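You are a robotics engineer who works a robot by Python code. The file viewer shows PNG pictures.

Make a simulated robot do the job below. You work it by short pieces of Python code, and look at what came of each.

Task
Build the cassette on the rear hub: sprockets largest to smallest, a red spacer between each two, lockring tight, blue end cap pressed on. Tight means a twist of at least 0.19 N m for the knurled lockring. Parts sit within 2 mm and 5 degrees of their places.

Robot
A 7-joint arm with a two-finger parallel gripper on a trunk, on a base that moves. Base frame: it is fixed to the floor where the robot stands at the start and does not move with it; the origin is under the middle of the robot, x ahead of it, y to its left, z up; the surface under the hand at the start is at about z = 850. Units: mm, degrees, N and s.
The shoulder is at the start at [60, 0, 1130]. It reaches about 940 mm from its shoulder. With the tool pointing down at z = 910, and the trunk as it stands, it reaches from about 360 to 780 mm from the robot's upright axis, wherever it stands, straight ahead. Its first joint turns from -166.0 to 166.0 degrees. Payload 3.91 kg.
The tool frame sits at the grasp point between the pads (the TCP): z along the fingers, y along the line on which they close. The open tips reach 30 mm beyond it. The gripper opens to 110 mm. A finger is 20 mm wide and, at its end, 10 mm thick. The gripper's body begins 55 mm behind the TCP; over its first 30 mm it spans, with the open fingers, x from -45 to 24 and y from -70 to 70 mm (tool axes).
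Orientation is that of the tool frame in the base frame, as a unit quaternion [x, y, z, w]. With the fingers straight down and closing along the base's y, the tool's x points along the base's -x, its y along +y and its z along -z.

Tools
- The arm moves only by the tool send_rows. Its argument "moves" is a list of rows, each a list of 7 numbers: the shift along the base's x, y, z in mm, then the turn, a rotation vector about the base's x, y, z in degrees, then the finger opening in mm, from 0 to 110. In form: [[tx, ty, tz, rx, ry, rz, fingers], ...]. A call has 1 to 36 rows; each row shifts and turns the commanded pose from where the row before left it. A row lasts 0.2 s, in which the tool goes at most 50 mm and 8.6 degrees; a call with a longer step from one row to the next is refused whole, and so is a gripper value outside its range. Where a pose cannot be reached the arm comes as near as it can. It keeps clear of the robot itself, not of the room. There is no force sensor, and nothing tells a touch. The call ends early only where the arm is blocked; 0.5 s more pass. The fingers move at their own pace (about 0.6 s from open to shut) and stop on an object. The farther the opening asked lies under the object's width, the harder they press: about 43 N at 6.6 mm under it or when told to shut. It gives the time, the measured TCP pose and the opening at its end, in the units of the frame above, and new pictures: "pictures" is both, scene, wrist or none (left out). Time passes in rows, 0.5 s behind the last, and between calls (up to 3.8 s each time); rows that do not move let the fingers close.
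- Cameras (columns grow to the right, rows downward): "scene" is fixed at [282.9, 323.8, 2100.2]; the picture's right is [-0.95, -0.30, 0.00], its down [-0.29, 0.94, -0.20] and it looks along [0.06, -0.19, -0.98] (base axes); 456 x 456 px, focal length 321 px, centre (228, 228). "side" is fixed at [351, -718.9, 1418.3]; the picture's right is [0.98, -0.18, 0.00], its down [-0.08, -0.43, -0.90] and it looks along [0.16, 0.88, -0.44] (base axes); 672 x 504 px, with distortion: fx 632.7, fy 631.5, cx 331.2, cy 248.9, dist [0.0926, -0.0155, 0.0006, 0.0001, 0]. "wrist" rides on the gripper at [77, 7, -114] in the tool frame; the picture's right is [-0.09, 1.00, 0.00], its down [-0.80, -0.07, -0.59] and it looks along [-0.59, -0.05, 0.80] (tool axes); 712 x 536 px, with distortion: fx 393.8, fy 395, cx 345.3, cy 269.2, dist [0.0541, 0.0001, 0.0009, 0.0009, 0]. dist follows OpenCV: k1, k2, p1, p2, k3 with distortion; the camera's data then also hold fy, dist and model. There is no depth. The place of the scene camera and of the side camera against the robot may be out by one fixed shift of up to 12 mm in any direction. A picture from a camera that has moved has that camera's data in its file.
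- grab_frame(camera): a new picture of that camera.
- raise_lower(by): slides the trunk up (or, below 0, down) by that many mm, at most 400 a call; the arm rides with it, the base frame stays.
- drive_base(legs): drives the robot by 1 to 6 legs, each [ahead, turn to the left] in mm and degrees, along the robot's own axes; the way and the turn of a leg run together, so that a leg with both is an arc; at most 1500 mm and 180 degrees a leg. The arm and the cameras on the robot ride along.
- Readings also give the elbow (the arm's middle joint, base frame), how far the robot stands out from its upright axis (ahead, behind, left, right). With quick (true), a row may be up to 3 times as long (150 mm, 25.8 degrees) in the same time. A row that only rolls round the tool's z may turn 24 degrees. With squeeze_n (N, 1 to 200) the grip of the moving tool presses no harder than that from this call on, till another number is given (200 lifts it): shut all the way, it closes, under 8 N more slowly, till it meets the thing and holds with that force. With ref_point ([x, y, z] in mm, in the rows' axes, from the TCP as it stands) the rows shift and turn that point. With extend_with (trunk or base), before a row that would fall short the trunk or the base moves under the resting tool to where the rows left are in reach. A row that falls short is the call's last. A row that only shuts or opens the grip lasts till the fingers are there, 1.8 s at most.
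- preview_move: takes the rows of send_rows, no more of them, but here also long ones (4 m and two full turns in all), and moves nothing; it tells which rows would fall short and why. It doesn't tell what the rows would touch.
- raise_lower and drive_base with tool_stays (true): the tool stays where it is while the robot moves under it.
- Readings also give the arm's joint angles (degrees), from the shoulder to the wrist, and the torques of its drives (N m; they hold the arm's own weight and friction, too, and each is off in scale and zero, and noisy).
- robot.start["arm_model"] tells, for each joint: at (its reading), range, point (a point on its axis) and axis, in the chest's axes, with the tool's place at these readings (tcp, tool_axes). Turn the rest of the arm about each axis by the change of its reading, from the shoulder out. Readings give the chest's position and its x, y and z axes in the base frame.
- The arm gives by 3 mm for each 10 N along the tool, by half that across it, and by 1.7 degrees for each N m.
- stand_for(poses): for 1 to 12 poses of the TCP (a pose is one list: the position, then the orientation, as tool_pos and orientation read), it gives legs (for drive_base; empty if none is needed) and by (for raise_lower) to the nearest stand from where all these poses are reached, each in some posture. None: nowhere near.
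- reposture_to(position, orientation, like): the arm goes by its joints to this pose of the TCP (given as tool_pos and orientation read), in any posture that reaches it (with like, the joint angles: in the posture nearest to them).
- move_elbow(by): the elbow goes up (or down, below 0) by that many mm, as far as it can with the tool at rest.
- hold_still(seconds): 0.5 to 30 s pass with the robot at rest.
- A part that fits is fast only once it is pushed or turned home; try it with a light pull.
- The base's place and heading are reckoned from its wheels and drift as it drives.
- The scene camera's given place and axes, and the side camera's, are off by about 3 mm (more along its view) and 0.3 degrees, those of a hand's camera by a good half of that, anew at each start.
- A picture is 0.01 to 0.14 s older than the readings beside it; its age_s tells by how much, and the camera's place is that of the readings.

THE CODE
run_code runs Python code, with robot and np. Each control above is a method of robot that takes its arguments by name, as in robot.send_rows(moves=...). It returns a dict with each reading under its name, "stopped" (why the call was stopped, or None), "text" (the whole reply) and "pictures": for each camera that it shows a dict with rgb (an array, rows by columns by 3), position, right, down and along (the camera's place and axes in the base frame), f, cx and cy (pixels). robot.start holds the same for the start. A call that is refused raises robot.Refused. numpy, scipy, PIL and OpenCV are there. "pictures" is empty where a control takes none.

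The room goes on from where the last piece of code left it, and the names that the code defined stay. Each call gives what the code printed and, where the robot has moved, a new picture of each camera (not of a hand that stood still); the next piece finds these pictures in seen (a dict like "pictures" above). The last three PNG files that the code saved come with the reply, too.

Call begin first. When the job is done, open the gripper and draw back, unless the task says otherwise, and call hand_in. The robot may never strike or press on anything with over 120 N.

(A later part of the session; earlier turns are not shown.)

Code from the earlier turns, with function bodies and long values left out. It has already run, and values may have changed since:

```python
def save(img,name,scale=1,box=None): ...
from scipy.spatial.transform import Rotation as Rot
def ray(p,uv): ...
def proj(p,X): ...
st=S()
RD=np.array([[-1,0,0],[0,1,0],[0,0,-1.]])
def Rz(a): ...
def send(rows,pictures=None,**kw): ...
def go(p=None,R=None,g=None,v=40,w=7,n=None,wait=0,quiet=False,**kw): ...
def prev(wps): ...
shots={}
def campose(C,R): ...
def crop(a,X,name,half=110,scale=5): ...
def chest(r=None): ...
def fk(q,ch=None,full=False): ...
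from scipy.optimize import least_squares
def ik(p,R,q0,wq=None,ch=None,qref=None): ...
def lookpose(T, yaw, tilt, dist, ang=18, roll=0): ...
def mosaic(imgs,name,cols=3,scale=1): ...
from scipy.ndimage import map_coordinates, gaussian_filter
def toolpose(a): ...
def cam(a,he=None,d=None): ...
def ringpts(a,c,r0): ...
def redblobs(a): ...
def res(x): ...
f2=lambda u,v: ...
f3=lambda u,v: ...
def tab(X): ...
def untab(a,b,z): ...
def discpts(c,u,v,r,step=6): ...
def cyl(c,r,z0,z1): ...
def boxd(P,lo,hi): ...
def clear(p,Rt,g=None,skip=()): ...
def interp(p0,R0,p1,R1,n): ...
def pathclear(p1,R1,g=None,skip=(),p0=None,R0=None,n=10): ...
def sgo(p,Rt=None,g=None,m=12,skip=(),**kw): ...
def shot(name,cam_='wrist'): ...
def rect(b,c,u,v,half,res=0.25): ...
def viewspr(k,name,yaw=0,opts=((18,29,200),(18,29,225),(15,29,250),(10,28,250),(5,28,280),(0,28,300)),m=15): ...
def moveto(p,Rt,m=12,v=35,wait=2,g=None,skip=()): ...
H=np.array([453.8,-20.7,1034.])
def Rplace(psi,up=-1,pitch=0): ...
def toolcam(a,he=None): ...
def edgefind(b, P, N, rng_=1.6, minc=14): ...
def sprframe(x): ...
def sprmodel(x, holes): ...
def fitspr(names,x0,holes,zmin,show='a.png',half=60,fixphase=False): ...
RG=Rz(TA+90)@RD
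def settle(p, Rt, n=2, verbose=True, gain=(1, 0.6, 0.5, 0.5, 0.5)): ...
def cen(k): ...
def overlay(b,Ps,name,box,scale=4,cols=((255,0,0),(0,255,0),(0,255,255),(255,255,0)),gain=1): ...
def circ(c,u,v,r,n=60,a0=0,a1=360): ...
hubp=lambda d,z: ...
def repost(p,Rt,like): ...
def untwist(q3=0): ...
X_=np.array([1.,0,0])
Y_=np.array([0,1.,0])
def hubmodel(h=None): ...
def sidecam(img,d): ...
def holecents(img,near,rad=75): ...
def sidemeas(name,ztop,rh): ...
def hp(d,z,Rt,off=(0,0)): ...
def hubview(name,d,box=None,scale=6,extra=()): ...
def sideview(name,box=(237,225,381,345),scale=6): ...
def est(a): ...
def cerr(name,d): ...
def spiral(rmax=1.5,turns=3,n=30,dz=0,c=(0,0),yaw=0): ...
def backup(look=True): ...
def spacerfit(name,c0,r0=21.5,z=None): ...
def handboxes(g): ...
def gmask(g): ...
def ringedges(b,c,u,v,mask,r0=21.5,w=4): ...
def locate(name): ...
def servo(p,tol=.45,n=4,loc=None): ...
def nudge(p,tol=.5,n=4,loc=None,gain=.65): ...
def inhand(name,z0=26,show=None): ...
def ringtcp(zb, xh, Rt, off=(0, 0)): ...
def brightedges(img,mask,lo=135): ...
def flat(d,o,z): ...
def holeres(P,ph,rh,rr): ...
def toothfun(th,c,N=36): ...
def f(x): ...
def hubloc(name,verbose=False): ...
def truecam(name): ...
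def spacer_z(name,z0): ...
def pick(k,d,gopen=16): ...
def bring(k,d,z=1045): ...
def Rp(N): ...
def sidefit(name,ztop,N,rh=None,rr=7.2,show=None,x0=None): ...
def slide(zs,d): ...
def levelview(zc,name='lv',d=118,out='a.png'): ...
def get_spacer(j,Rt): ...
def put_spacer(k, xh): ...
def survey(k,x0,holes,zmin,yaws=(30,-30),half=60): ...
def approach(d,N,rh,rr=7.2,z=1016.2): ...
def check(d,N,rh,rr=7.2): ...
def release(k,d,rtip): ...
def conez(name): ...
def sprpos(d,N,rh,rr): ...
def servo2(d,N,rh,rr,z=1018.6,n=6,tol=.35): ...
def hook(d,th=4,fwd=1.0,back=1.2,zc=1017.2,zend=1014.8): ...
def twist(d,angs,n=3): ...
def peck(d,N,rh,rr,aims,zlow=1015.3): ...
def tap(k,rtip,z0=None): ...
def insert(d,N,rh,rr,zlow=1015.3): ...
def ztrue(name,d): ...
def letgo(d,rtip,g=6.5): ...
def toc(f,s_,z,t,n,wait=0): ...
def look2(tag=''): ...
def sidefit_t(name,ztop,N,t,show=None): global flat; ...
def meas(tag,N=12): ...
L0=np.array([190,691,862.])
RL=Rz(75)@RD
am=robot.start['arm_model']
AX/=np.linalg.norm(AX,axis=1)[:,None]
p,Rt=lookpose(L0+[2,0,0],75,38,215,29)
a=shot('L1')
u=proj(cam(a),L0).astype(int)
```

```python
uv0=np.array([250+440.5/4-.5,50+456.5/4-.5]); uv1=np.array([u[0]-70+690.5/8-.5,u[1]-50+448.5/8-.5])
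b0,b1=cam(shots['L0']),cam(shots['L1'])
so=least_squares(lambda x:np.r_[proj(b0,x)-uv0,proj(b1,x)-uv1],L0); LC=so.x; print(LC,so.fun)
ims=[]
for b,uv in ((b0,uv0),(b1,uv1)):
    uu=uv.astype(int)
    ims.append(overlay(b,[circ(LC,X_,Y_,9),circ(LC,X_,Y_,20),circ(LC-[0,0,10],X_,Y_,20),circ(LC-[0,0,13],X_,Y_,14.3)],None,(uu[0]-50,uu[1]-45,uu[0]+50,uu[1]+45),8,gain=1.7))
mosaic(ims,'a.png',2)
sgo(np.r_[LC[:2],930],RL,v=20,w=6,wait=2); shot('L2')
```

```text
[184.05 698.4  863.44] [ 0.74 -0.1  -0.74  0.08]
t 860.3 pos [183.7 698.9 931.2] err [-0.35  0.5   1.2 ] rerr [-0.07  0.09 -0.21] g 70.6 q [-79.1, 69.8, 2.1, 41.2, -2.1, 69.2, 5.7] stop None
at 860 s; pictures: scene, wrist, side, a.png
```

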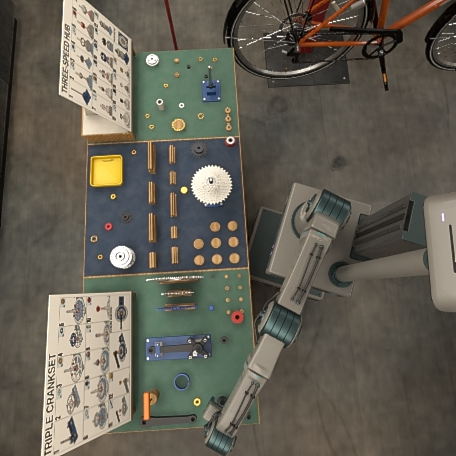

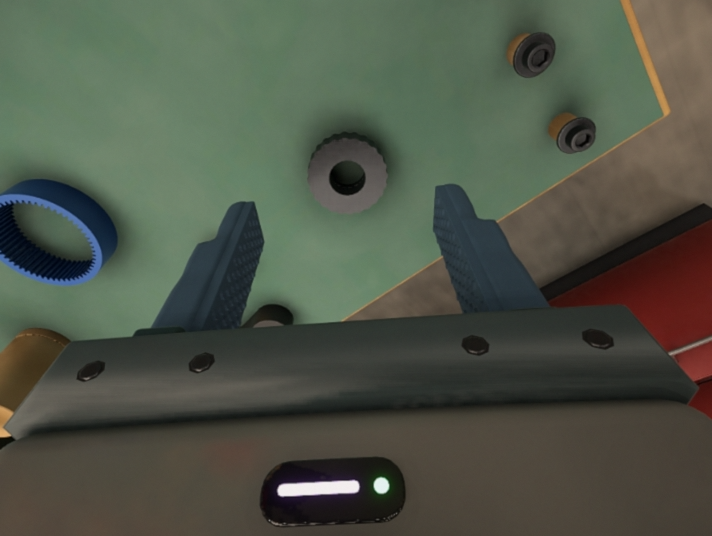

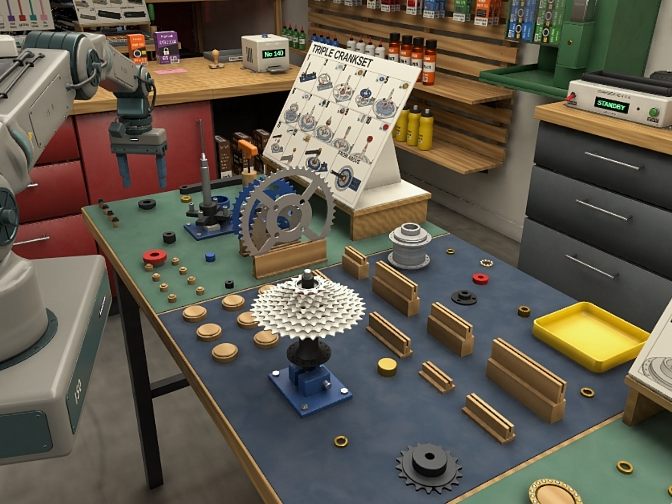

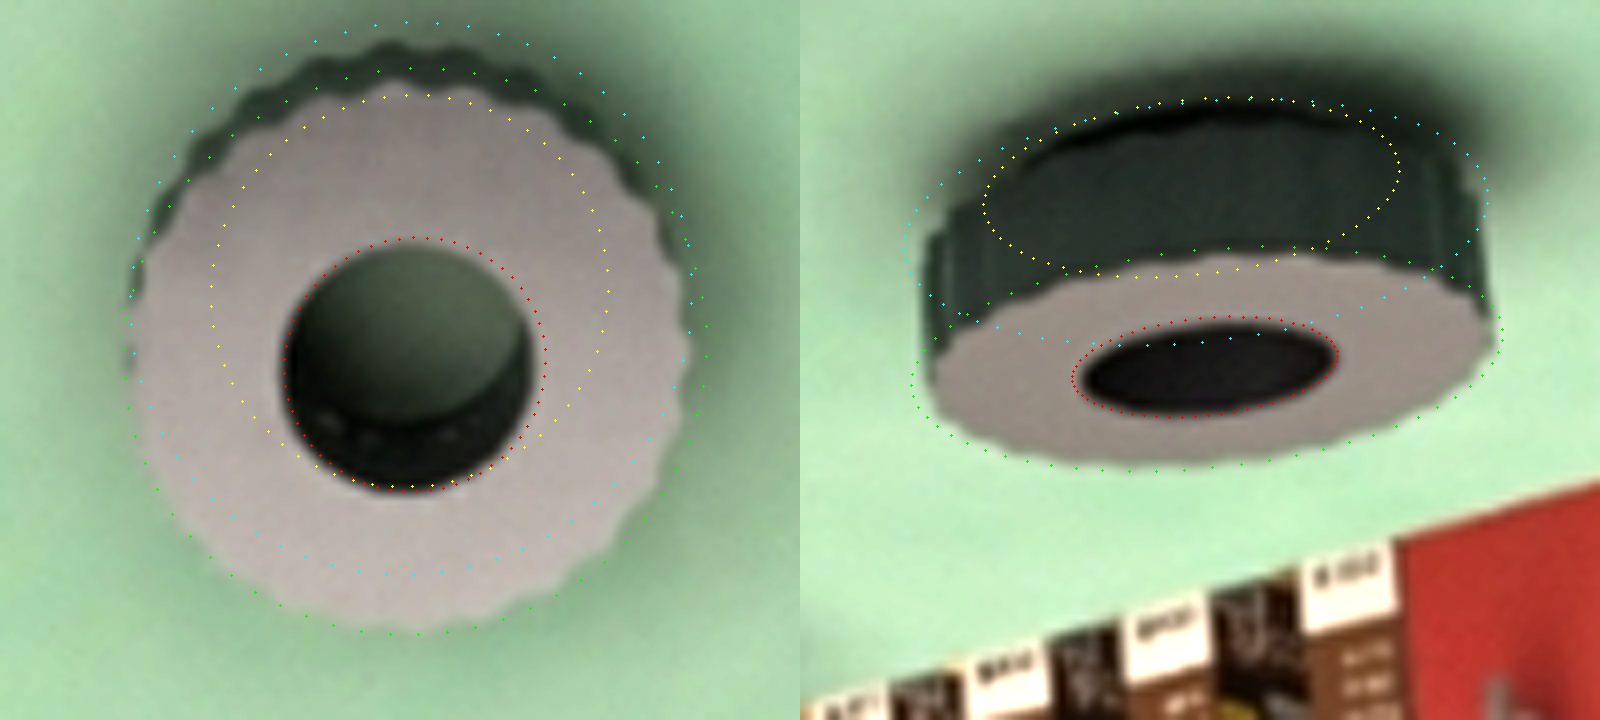

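```python
def ringedges(b,c,r,rng=1.5,sign=1,a0=0,a1=360,n=72,u=None,v=None,mask=None,minc=8,ch=None):
    # strongest radial step near the circle (c,r); sign=+1: brighter outside
    u=X_ if u is None else u; v=Y_ if v is None else v
    g=b['rgb'].astype(float).mean(2) if ch is None else ch; ss=np.arange(-rng,rng+.001,.05); out=[]
    for t in np.radians(np.linspace(a0,a1,n,endpoint=False)):
        e=np.cos(t)*u+np.sin(t)*v; uv=proj(b,c+np.outer(r+ss,e))
        if uv.min()<1 or uv[:,0].max()>g.shape[1]-2 or uv[:,1].max()>g.shape[0]-2: continue
        if mask is not None and mask[uv[:,1].astype(int),uv[:,0].astype(int)].any(): continue
        pr=map_coordinates(g,[uv[:,1],uv[:,0]],order=1); gr=sign*np.gradient(gaussian_filter(pr,3,mode='nearest'))
        j=gr.argmax()
        if j<3 or j>len(gr)-4 or gr[j]*16<minc: continue
        w=np.clip(gr-.5*gr[j],0,None); w[:max(j-10,0)]=0; w[j+11:]=0
        out.append(proj(b,c+(r+(ss*w).sum()/w.sum())*e))
    return np.array(out).reshape(-1,2)
def fitcirc(b,e,c,r,fixr=False):
    d_=ray(b,e); o=b['position']; P=o[:2]+d_[:,:2]*((c[2]-o[2])/d_[:,2])[:,None]
    so=least_squares(lambda x:np.r_[np.linalg.norm(P-x[:2],axis=1)-x[2],(x[2]-r)*(100 if fixr else 0)],[c[0],c[1],r],loss='cauchy',f_scale=.1)
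    return np.r_[so.x[:2],c[2]],so.x[2],np.median(np.abs(so.fun))
def holeat(b,c,r=8.7,mask=None,rngs=(3,1.2,.8)):
    c=np.array(c,float)
    for rg in rngs:
        e=ringedges(b,c,r,rg,mask=mask); c,rr,m=fitcirc(b,e,c,r)
    return c,rr,m,len(e)
for n in ('L0','L2'): print(n,holeat(cam(shots[n]),LC))
def locL(name):
    a=shots[name]; c,rr,m,n=holeat(cam(a),LC); print('   r',round(rr,3),round(m,3),n); return est(a)+(LC-c)
pg=LC+[0,0,22.5]
sgo(pg+[0,0,20],RL,g=52,m=4,v=10,wait=2,quiet=True); shot('_'); e=locL('_')-st.p; print('hover',e); st.p=st.p+.7*e
go(pg,RL,v=5,wait=2,quiet=True); e=nudge(pg,tol=.45,n=6,loc=locL)
a=shot('Lg0'); save(a['rgb'],'a.png',4,(250,120,450,300))
```

```text
L0 (array([184.64, 698.5 , 863.44]), np.float64(8.801097440932779), np.float64(0.0366327243231801), 72)
L2 (array([183.21, 698.98, 863.44]), np.float64(8.807781607357565), np.float64(0.02971243344241259), 72)
   r 8.806 0.033 72
hover [-0.37  0.91  0.16]
   r 8.779 0.025 72
  err [0.36 0.45 0.24]
at 863 s; pictures: scene, wrist, side, a.png
```

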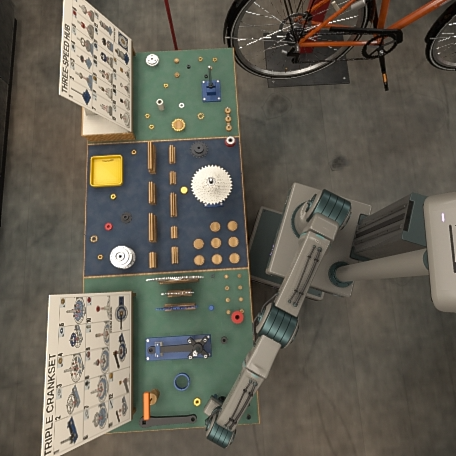

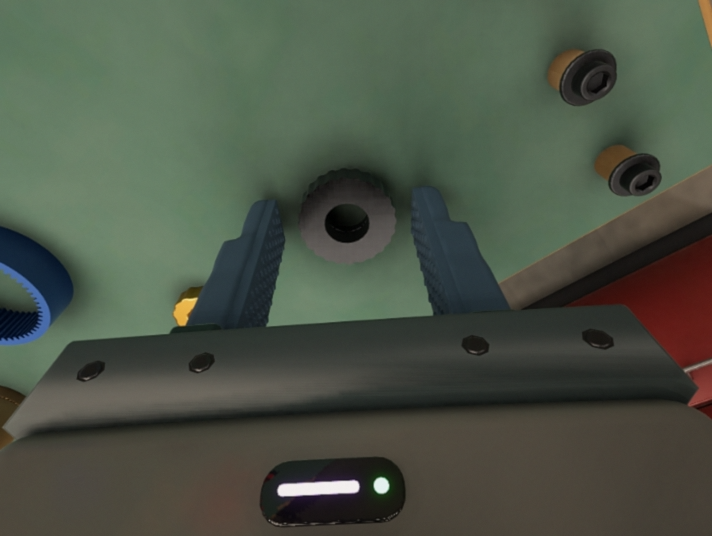

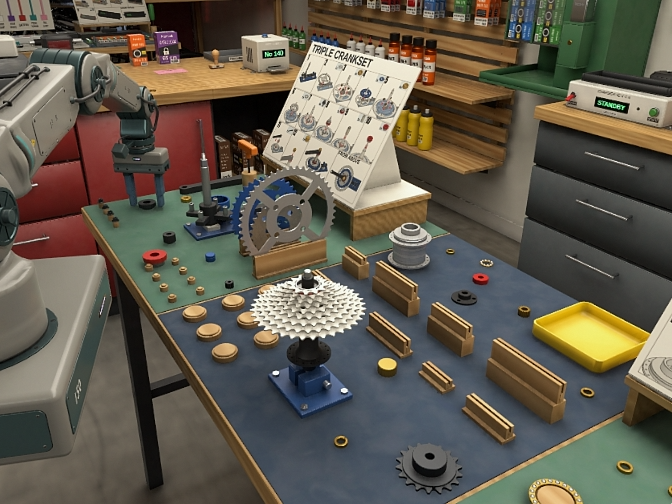

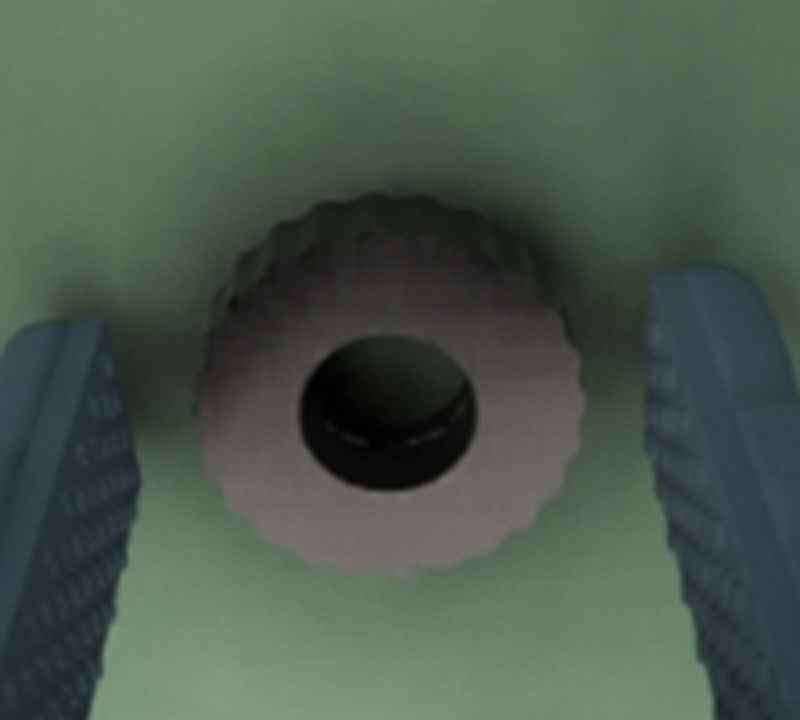

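```python
def inhandL(name,z=22.7,r=8.8,c=None):
    b=toolcam(shots[name]); c=np.array([0,0,z]) if c is None else c
    c,rr,m,n=holeat(b,c,r); o=b['position']; c2=o+(c-o)*r/rr
    print('in hand at fixed z',c,'r',round(rr,3),'-> by scale',c2,round(m,3),n); return c
inhandL('Lg0')
go(g=34,wait=4); shot('Lg1'); inhandL('Lg1')
go(st.p+[0,0,6],v=2,quiet=True); go(st.p+[0,0,40],v=10,wait=1,quiet=True); a=shot('Lg2'); xL=inhandL('Lg2')
save(a['rgb'],'a.png',4,(250,120,450,300)); print({k:v for k,v in st.last.items() if k not in('text','pictures')})
```

```text
in hand at fixed z [ 0.49  0.25 22.7 ] r 8.783 -> by scale [ 0.34  0.24 22.96] 0.025 72
t 864.3 pos [184.9 699.5 886.7] err [0.85 1.1  0.76] rerr [-0.16  0.02 -0.21] g 38.1 q [-79.1, 73.6, 2.2, 40.6, -2.3, 66.0, 5.8] stop None
in hand at fixed z [-0.29 -0.23 22.7 ] r 8.856 -> by scale [ 0.21 -0.19 21.84] 0.038 72
in hand at fixed z [-0.39 -0.26 22.7 ] r 8.819 -> by scale [-0.22 -0.24 22.41] 0.027 46
{'stopped': None, 'time': 866.5, 'tool_pos': [184.0, 699.5, 931.0], 'orientation': [-0.607, 0.794, -0.001, -0.001], 'grip_width': 38.1, 'joint angles': [-79.0, 69.9, 2.4, 40.6, -2.3, 69.7, 5.8], 'joint torques': [-0.15, -27.01, 1.06, -7.7, 0.08, 0.11, 0.06], 'elbow': [127.2, 363.1, 1225.9], "joints allow a turn about the tool's z of": [180.0, -190.0], 'trunk travel left (down, up)': [-575.0, 35.0], 'robot x, y, heading': [-1.5, 0.5, 0.0], 'stands out': [250.0, 250.0, 747.0, 258.0], 'chest position': [0.2, -0.1, 1128.7], 'chest axes': [[1.0, 0.0, 0.0], [0.0, 1.0, -0.0004], [0.0, 0.0004, 1.0]]}
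at 867 s; pictures: scene, wrist, side, a.png
```

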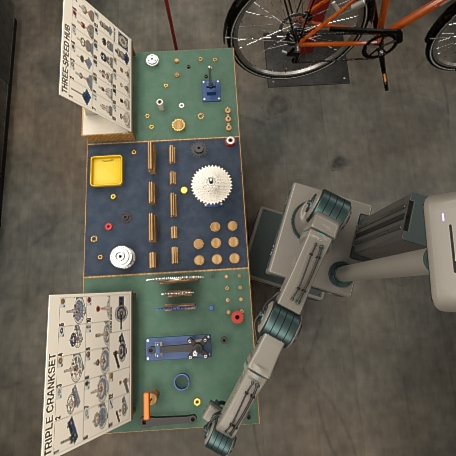

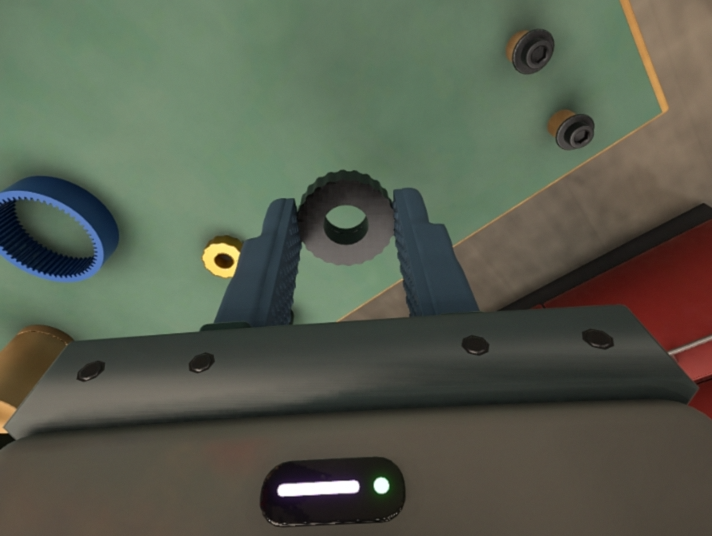

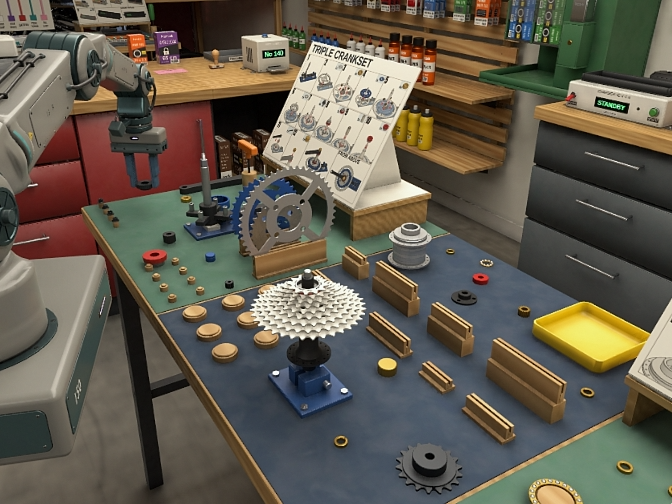

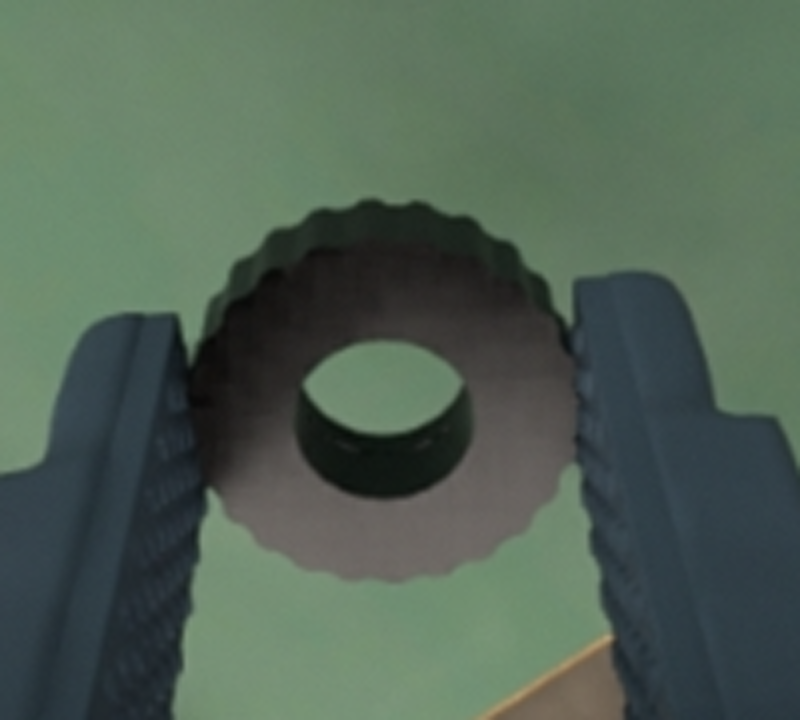

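```python
b=toolcam(shots['Lg2'])
for h in (12,13,14,15,16):
    c=xL+[0,0,h]; e=ringedges(b,c,8.8,1.5,sign=-1,a0=130,a1=230,n=20)
    if len(e)>5:
        d_=ray(b,e); o=b['position']; P=o[:2]+d_[:,:2]*((c[2]-o[2])/d_[:,2])[:,None]; print(h,len(e),np.linalg.norm(P-c[:2],axis=1).mean())
go(np.r_[st.p[:2]-[0,30],1110],v=30,quiet=True)
sgo([280,380,1130.],Rz(75)@RD,v=35,quiet=True); sgo([400,100,1120.],Rz(75)@RD,v=35,quiet=True); sgo(np.r_[H[:2],1110],RG,v=25,wait=1)
if abs(st.last['joint angles'][2])>6: untwist(0)
sgo(np.r_[H[:2],1082],RG,m=5,v=10,wait=2); a=shot('_'); print(hubloc('_',True)-st.p)
```

```text
12 20 8.34149353610141
13 20 8.865200802743178
14 20 9.391670469629117
15 20 9.849260159181139
16 13 10.053513732430332
t 875.2 pos [ 453.7  -18.6 1109.5] err [-0.1  2.1 -0.5] rerr [ 0.19 -0.13 -0.02] g 38.1 q [-21.8, 9.7, -26.9, 119.2, 5.8, 52.1, -119.3] stop None
t 876.5 pos [ 454.   -20.3 1109.7] err [ 0.2  0.4 -0.3] rerr [ 0.03 -0.16 -0.18] g 38.1 q [0.5, 8.7, -2.7, 119.2, 0.6, 52.0, -114.4] stop None
t 877.6 pos [ 453.9  -21.9 1082.9] err [ 0.1 -1.2  0.9] rerr [ 0.09 -0.06 -0.18] g 38.1 q [0.6, 11.2, -2.7, 121.3, 0.8, 47.4, -114.7] stop None
hubloc [-0.61  0.52  1.33 -0.19] 713 0.03757098980441029
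[-0.27 -0.64  1.45]
at 878 s; pictures: scene, wrist, side
```

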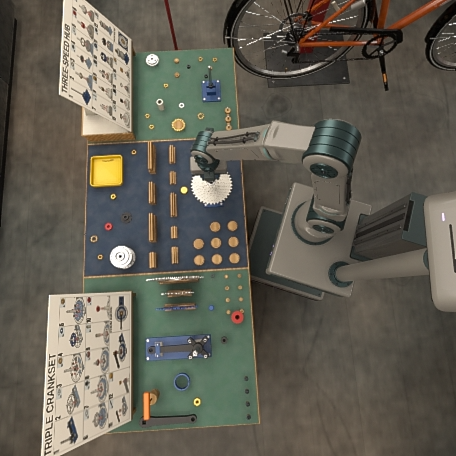

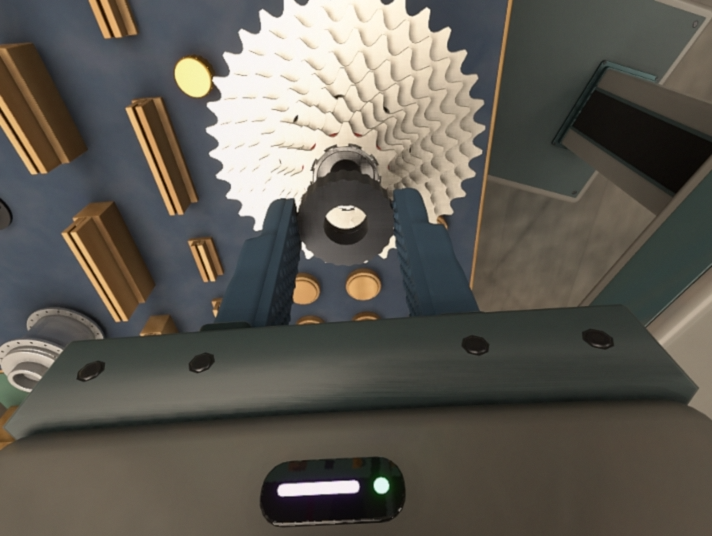

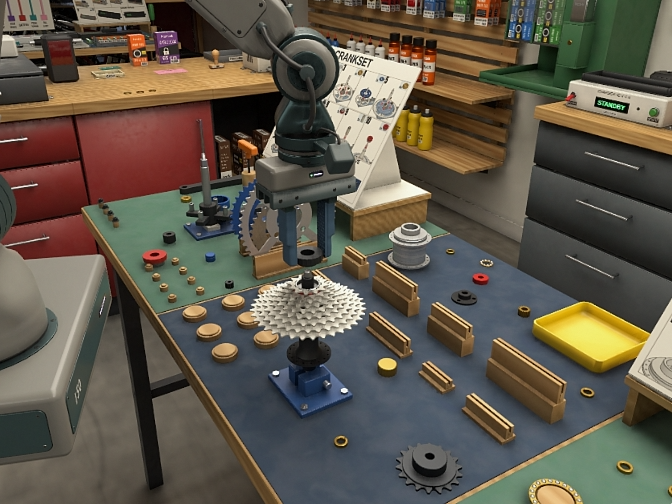

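```python
def Ltcp(zb,Rt,x=None):
    x=xL if x is None else x
    return np.r_[H[:2],zb]-Rt@(x+[0,0,13])
p=Ltcp(1029,RG); st.p=st.p+np.array([-.2,-.4,1.0]); go(p,v=5,wait=2,quiet=True); e=nudge(p,tol=.5,n=5,loc=hubloc)
p=Ltcp(1019,RG); go(p,v=2.5,wait=2,quiet=True); e=nudge(p,tol=.35,n=6,loc=hubloc)
a=shot('Lh'); hubloc('Lh',True); inhandL('Lh',c=xL)
i0=overlay(truecam('Lh'),[circ(np.r_[H[:2],1034.5],X_,Y_,5),circ(np.r_[H[:2],1026.6],X_,Y_,7.5),circ(np.r_[H[:2],1032],X_,Y_,8.8)],None,(290,150,405,275),7,gain=1.5)
mosaic([i0,sideview('Lhs',(272,245,347,320),11)],'a.png',2)
```

```text
err [0.13 0.13 1.17]
  err [ 0.53 -0.87 -0.09]
  err [0.34 0.06 0.53]
  err [-0.61 -0.16 -0.51]
  err [-0.56 -0.13 -0.5 ]
  err [-0.44  0.03 -0.54]
  err [-0.3  -0.01 -0.26]
hubloc [-0.2  -1.13  1.15 -0.25] 882 0.042004617860789906
in hand at fixed z [-0.31 -0.25 22.7 ] r 8.862 -> by scale [ 0.24 -0.21 21.75] 0.027 72
at 884 s; pictures: scene, wrist, side, a.png
```

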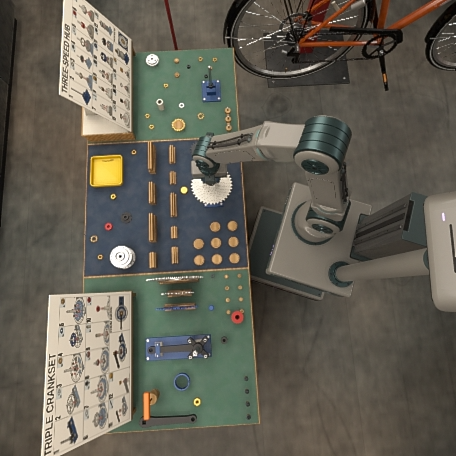

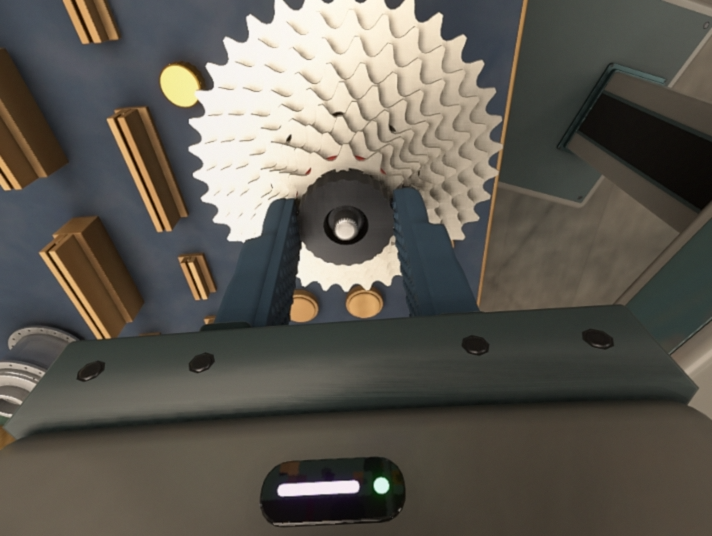

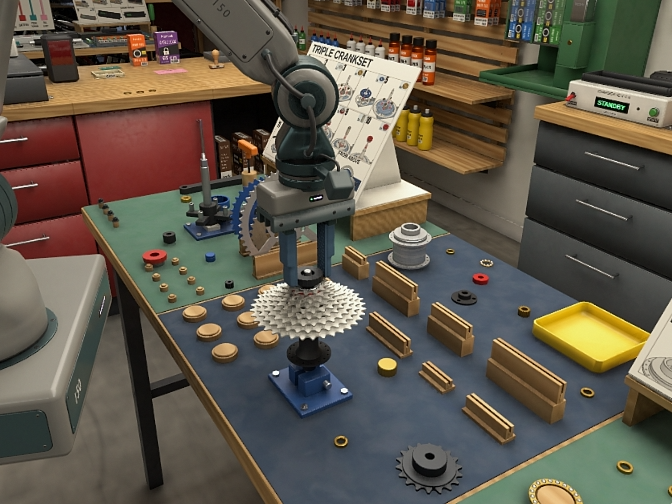

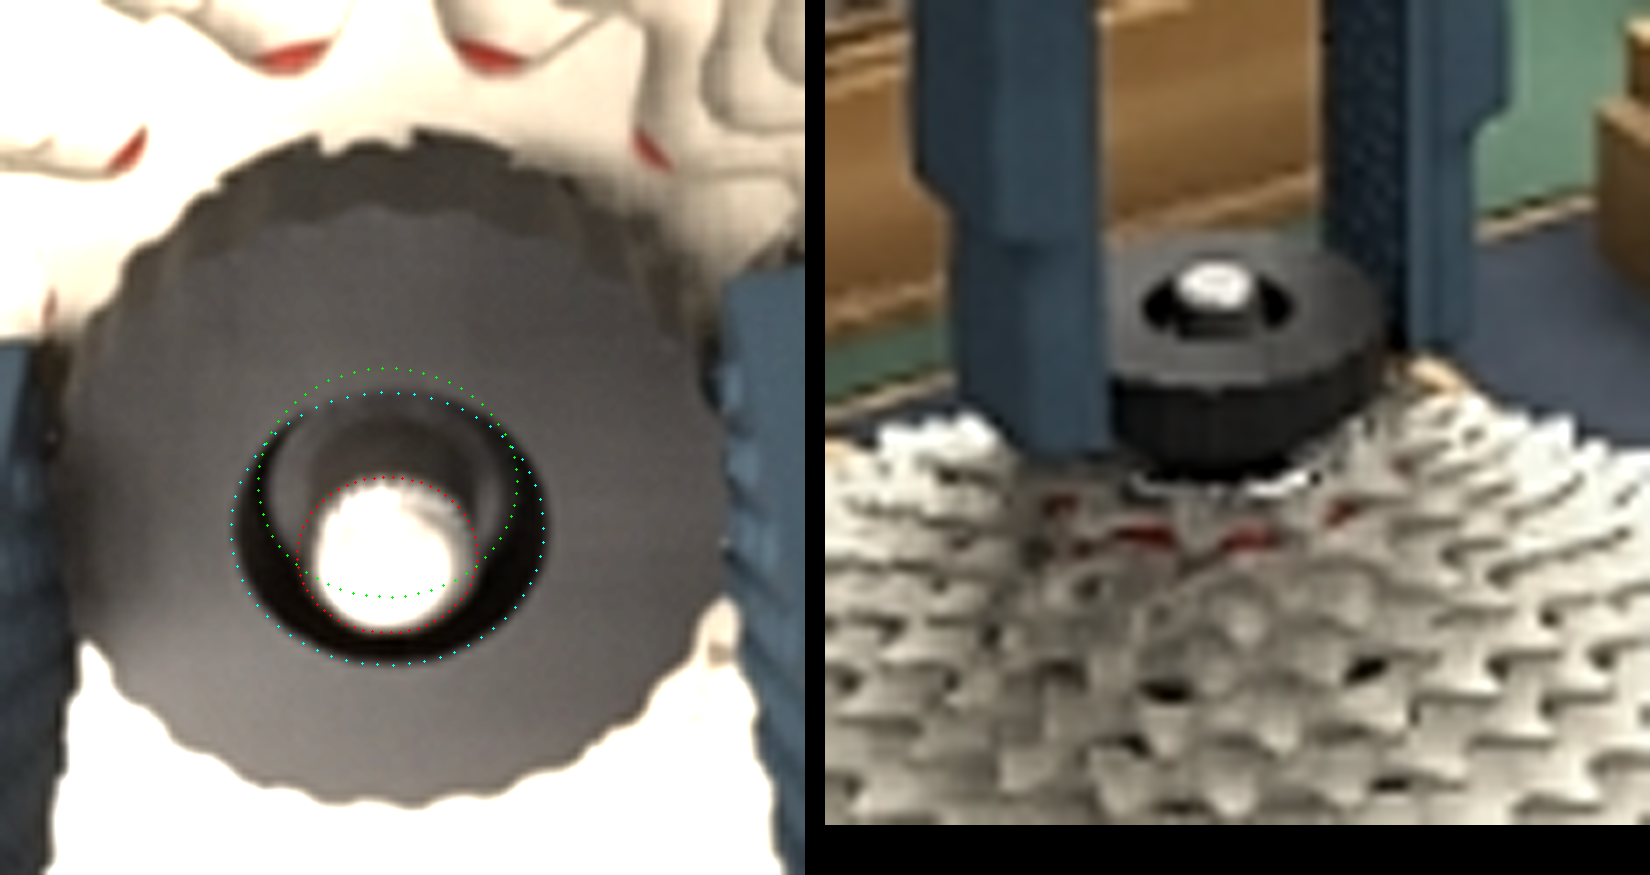

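```python
def Lstate(tag=''):
    a=shot('Lh'); t=hubloc('Lh'); Rm=Rot.from_rotvec(a['d'][3:],degrees=True).as_matrix()@toolpose(a)[1]
    b=toolcam(a); c,rr,m,n=holeat(b,xL,8.8,rngs=(1.5,.8))
    bot=t+Rm@(c+[0,0,13]); yaw=np.degrees(np.arctan2(-Rm[1,0],-Rm[0,0]))
    print(tag,'barrel',np.round(bot-np.r_[H[:2],0],2),'aim-tcp',np.round(st.p-t,2),'inhand',np.round(c[:2],2),round(rr,2),'yaw',round(yaw,1),'g',st.last['grip_width'],'tq',st.last['joint torques'])
    return bot
Lstate('start')
for i in range(3):
    go(st.p-[0,0,1.5],n=3,wait=2,quiet=True); Lstate(i)
i0=overlay(truecam('Lh'),[circ(np.r_[H[:2],1034.5],X_,Y_,5),circ(np.r_[H[:2],1026.6],X_,Y_,7.5)],None,(290,150,405,275),7,gain=1.5)
mosaic([i0,sideview('Lhs',(272,245,347,320),11)],'a.png',2)
```

```text
start barrel [  -0.24    0.   1018.59] aim-tcp [ 0.34 -0.04  0.42] inhand [-0.32 -0.25] 8.86 yaw 110.8 g 38.1 tq [0.24, -12.9, 0.64, -5.76, 0.1, 0.01, 0.06]
0 barrel [  -0.13   -0.04 1017.  ] aim-tcp [ 0.22 -0.28  0.5 ] inhand [-0.12 -0.24] 8.84 yaw 110.9 g 38.1 tq [-0.34, -13.44, 1.09, -6.78, 0.13, -0.62, 0.13]
1 barrel [  -0.09   -0.07 1017.08] aim-tcp [ 0.2  -0.25 -1.08] inhand [-0.11 -0.24] 8.84 yaw 110.9 g 38.1 tq [-0.05, -12.67, 0.88, -5.99, 0.15, -0.12, 0.07]
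2 barrel [  -0.05   -0.11 1017.05] aim-tcp [ 0.17 -0.16 -2.55] inhand [-0.12 -0.25] 8.84 yaw 110.9 g 38.1 tq [0.07, -10.58, 0.84, -4.87, 0.07, -0.07, 0.07]
at 887 s; pictures: scene, wrist, side, a.png
```

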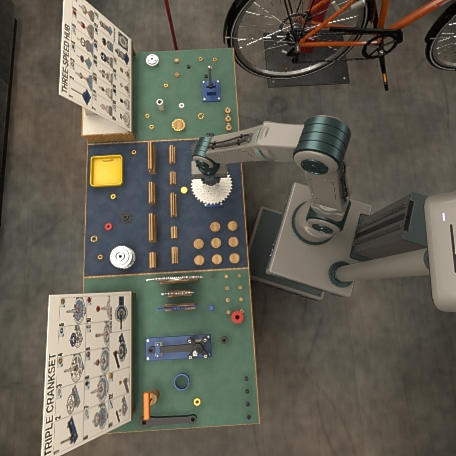

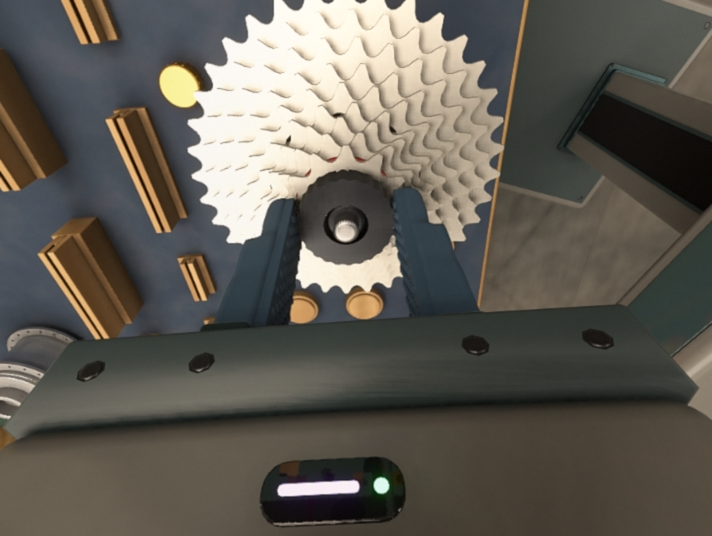

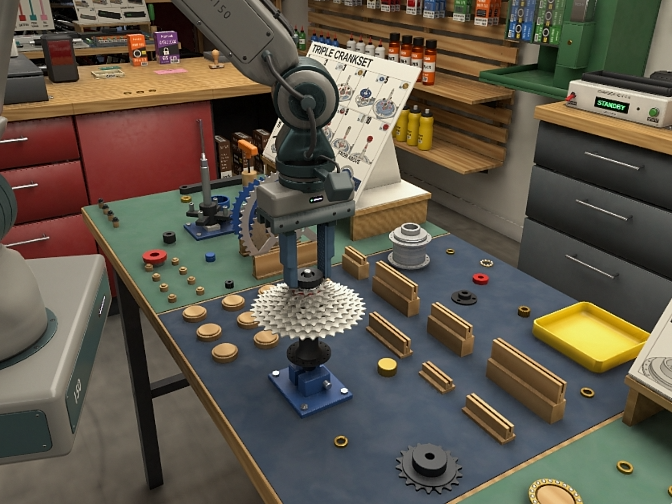

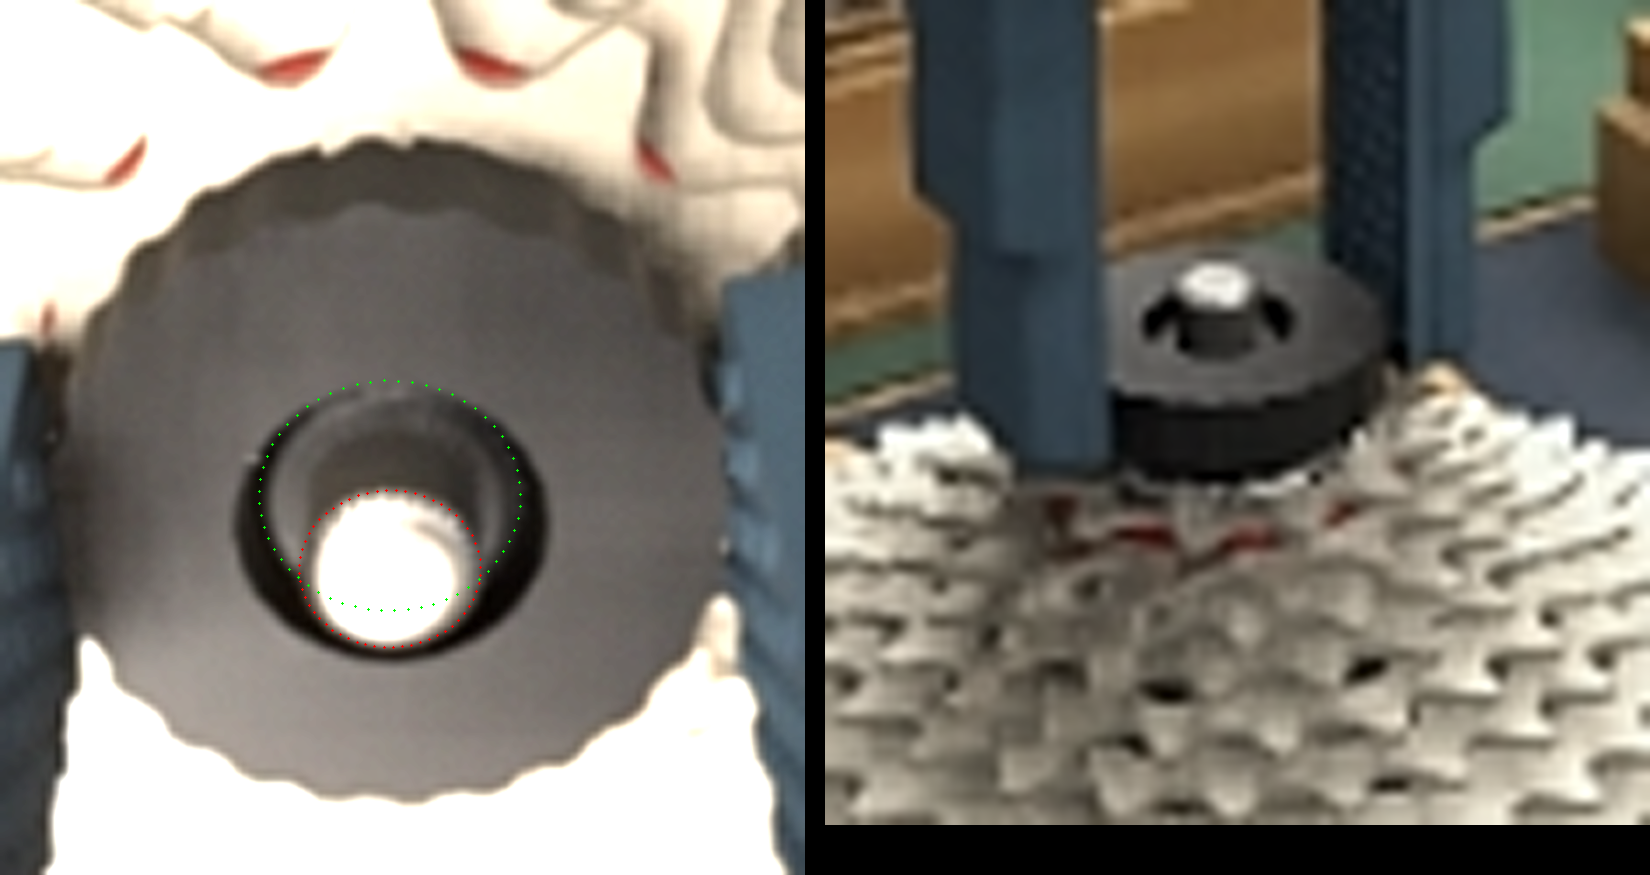

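```python
go(st.p+[0,0,1.0],wait=1,quiet=True); Lstate('eased')
def turn(a,dz=0,w=8,wait=2):
    Rt=Rz(a)@st.R; c=st.p+st.R@np.r_[xL[:2],0]*.5
    go(c-Rt@np.r_[xL[:2],0]*.5+[0,0,dz],Rt,w=w,wait=wait,quiet=True)
for i in range(3):
    turn(-30); Lstate(i)
i0=overlay(truecam('Lh'),[circ(np.r_[H[:2],1034.5],X_,Y_,5),circ(np.r_[H[:2],1026.6],X_,Y_,7.5)],None,(290,150,405,275),7,gain=1.5)
mosaic([i0,sideview('Lhs',(272,245,347,320),11)],'a.png',2)
```

```text
eased barrel [  -0.05   -0.1  1017.06] aim-tcp [ 0.16 -0.15 -1.56] inhand [-0.13 -0.24] 8.83 yaw 110.9 g 38.1 tq [0.05, -12.25, 0.62, -5.11, 0.07, -0.04, 0.04]
0 barrel [  -0.01   -0.14 1016.96] aim-tcp [ 0.1  -0.16 -1.46] inhand [-0.15 -0.24] 8.83 yaw 81.0 g 38.1 tq [-0.41, -10.69, 1.04, -4.65, 0.3, -0.09, 0.09]
1 barrel [  -0.04   -0.16 1016.87] aim-tcp [ 0.11 -0.27 -1.37] inhand [-0.15 -0.25] 8.84 yaw 50.9 g 38.1 tq [0.13, -11.43, 0.46, -4.9, 0.25, -0.07, 0.14]
2 barrel [  -0.04   -0.17 1016.8 ] aim-tcp [ 0.04 -0.3  -1.3 ] inhand [-0.16 -0.26] 8.83 yaw 20.9 g 38.1 tq [-0.29, -11.43, 0.36, -5.31, 0.13, -0.08, 0.16]
at 892 s; pictures: scene, wrist, side, a.png
```

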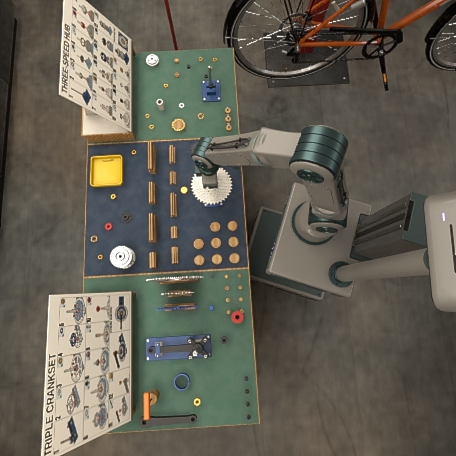

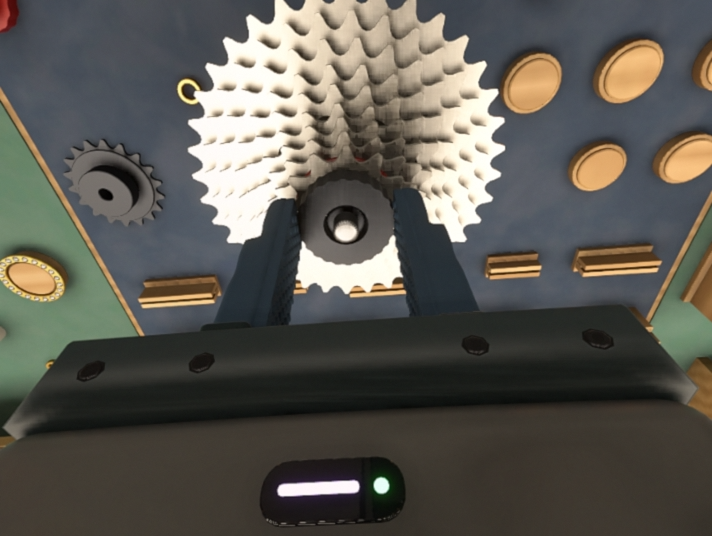

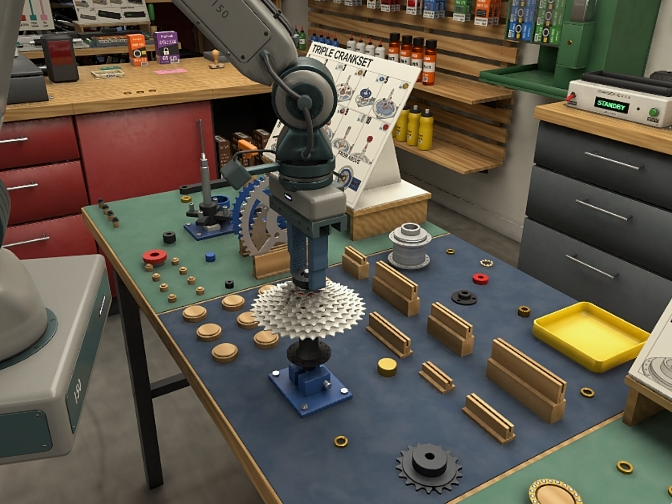

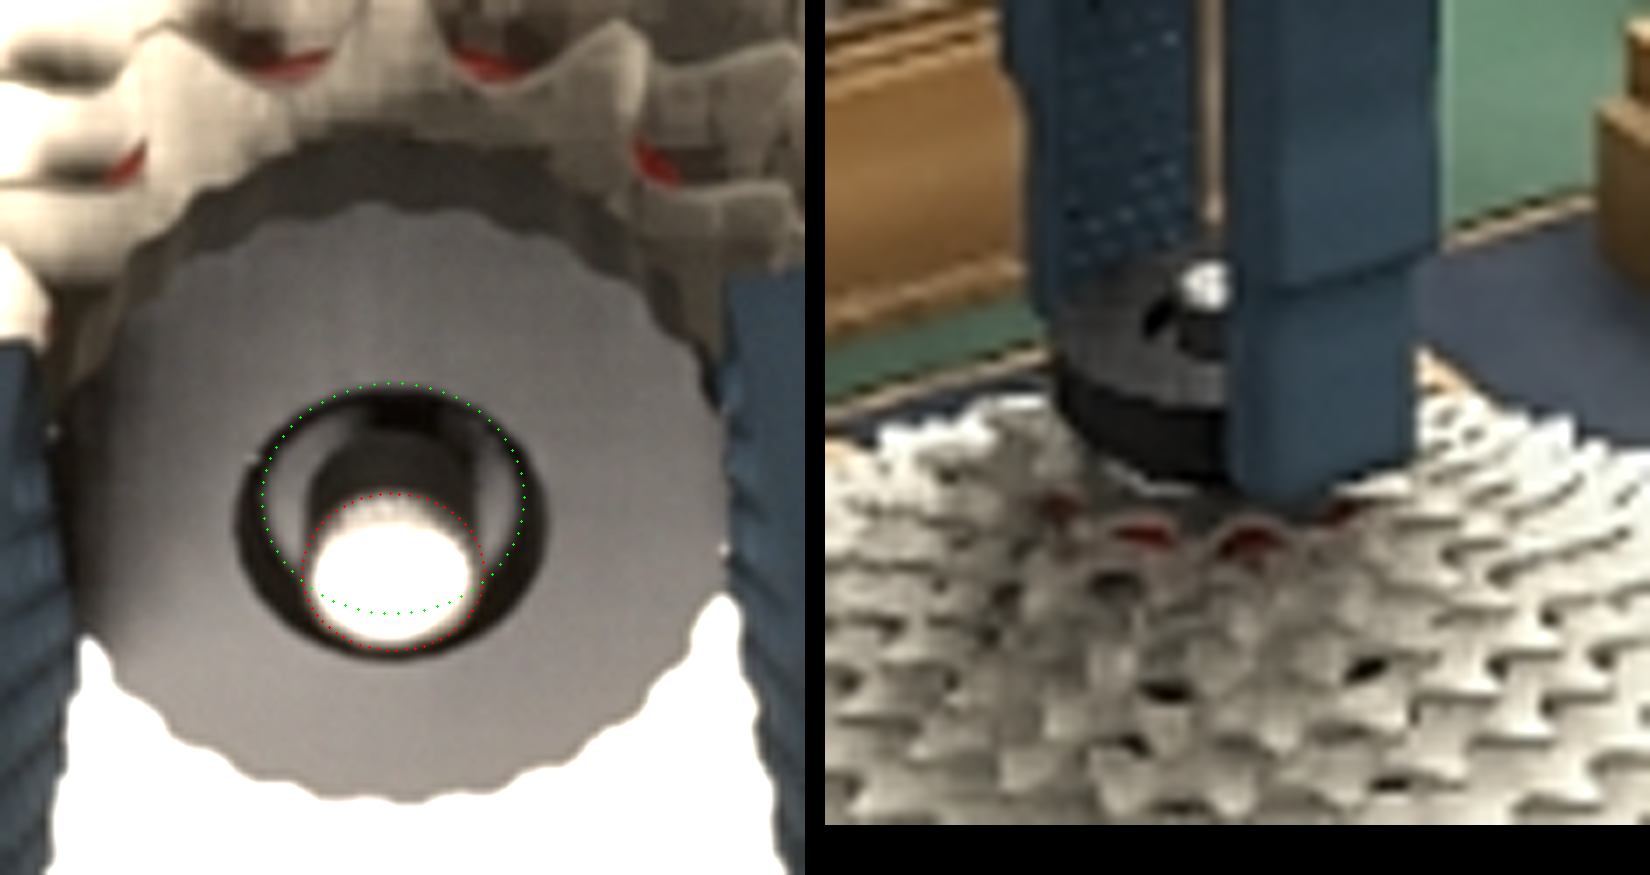

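```python
for i in range(3):
    turn(-60,dz=.15); Lstate(i)
print(st.last['joint angles'], st.last["joints allow a turn about the tool's z of"])
i0=overlay(truecam('Lh'),[circ(np.r_[H[:2],1034.5],X_,Y_,5),circ(np.r_[H[:2],1026.6],X_,Y_,7.5)],None,(290,150,405,275),7,gain=1.5)
mosaic([i0,sideview('Lhs',(272,245,347,320),11)],'a.png',2)
```

```text
0 barrel [  -0.01   -0.16 1016.56] aim-tcp [-0.26 -0.22 -0.91] inhand [-0.14 -0.25] 8.84 yaw -39.0 g 38.1 tq [-0.4, -12.46, -0.38, -5.51, 0.26, -0.07, 0.12]
1 barrel [  -0.12   -0.14 1016.48] aim-tcp [-0.1   0.04 -0.68] inhand [-0.12 -0.25] 8.87 yaw -99.2 g 38.1 tq [0.05, -10.69, -0.98, -4.94, 0.1, 0.05, 0.18]
2 barrel [  -0.02   -0.11 1016.36] aim-tcp [ 0.02  0.12 -0.41] inhand [-0.06 -0.24] 8.88 yaw -159.1 g 38.1 tq [-0.81, -10.04, -1.35, -5.84, 0.47, -0.22, 0.15]
[-40.3, 21.0, -50.5, 123.2, 22.9, 45.6, 134.3] [80.0, -360.0]
at 898 s; pictures: scene, wrist, side, a.png
```

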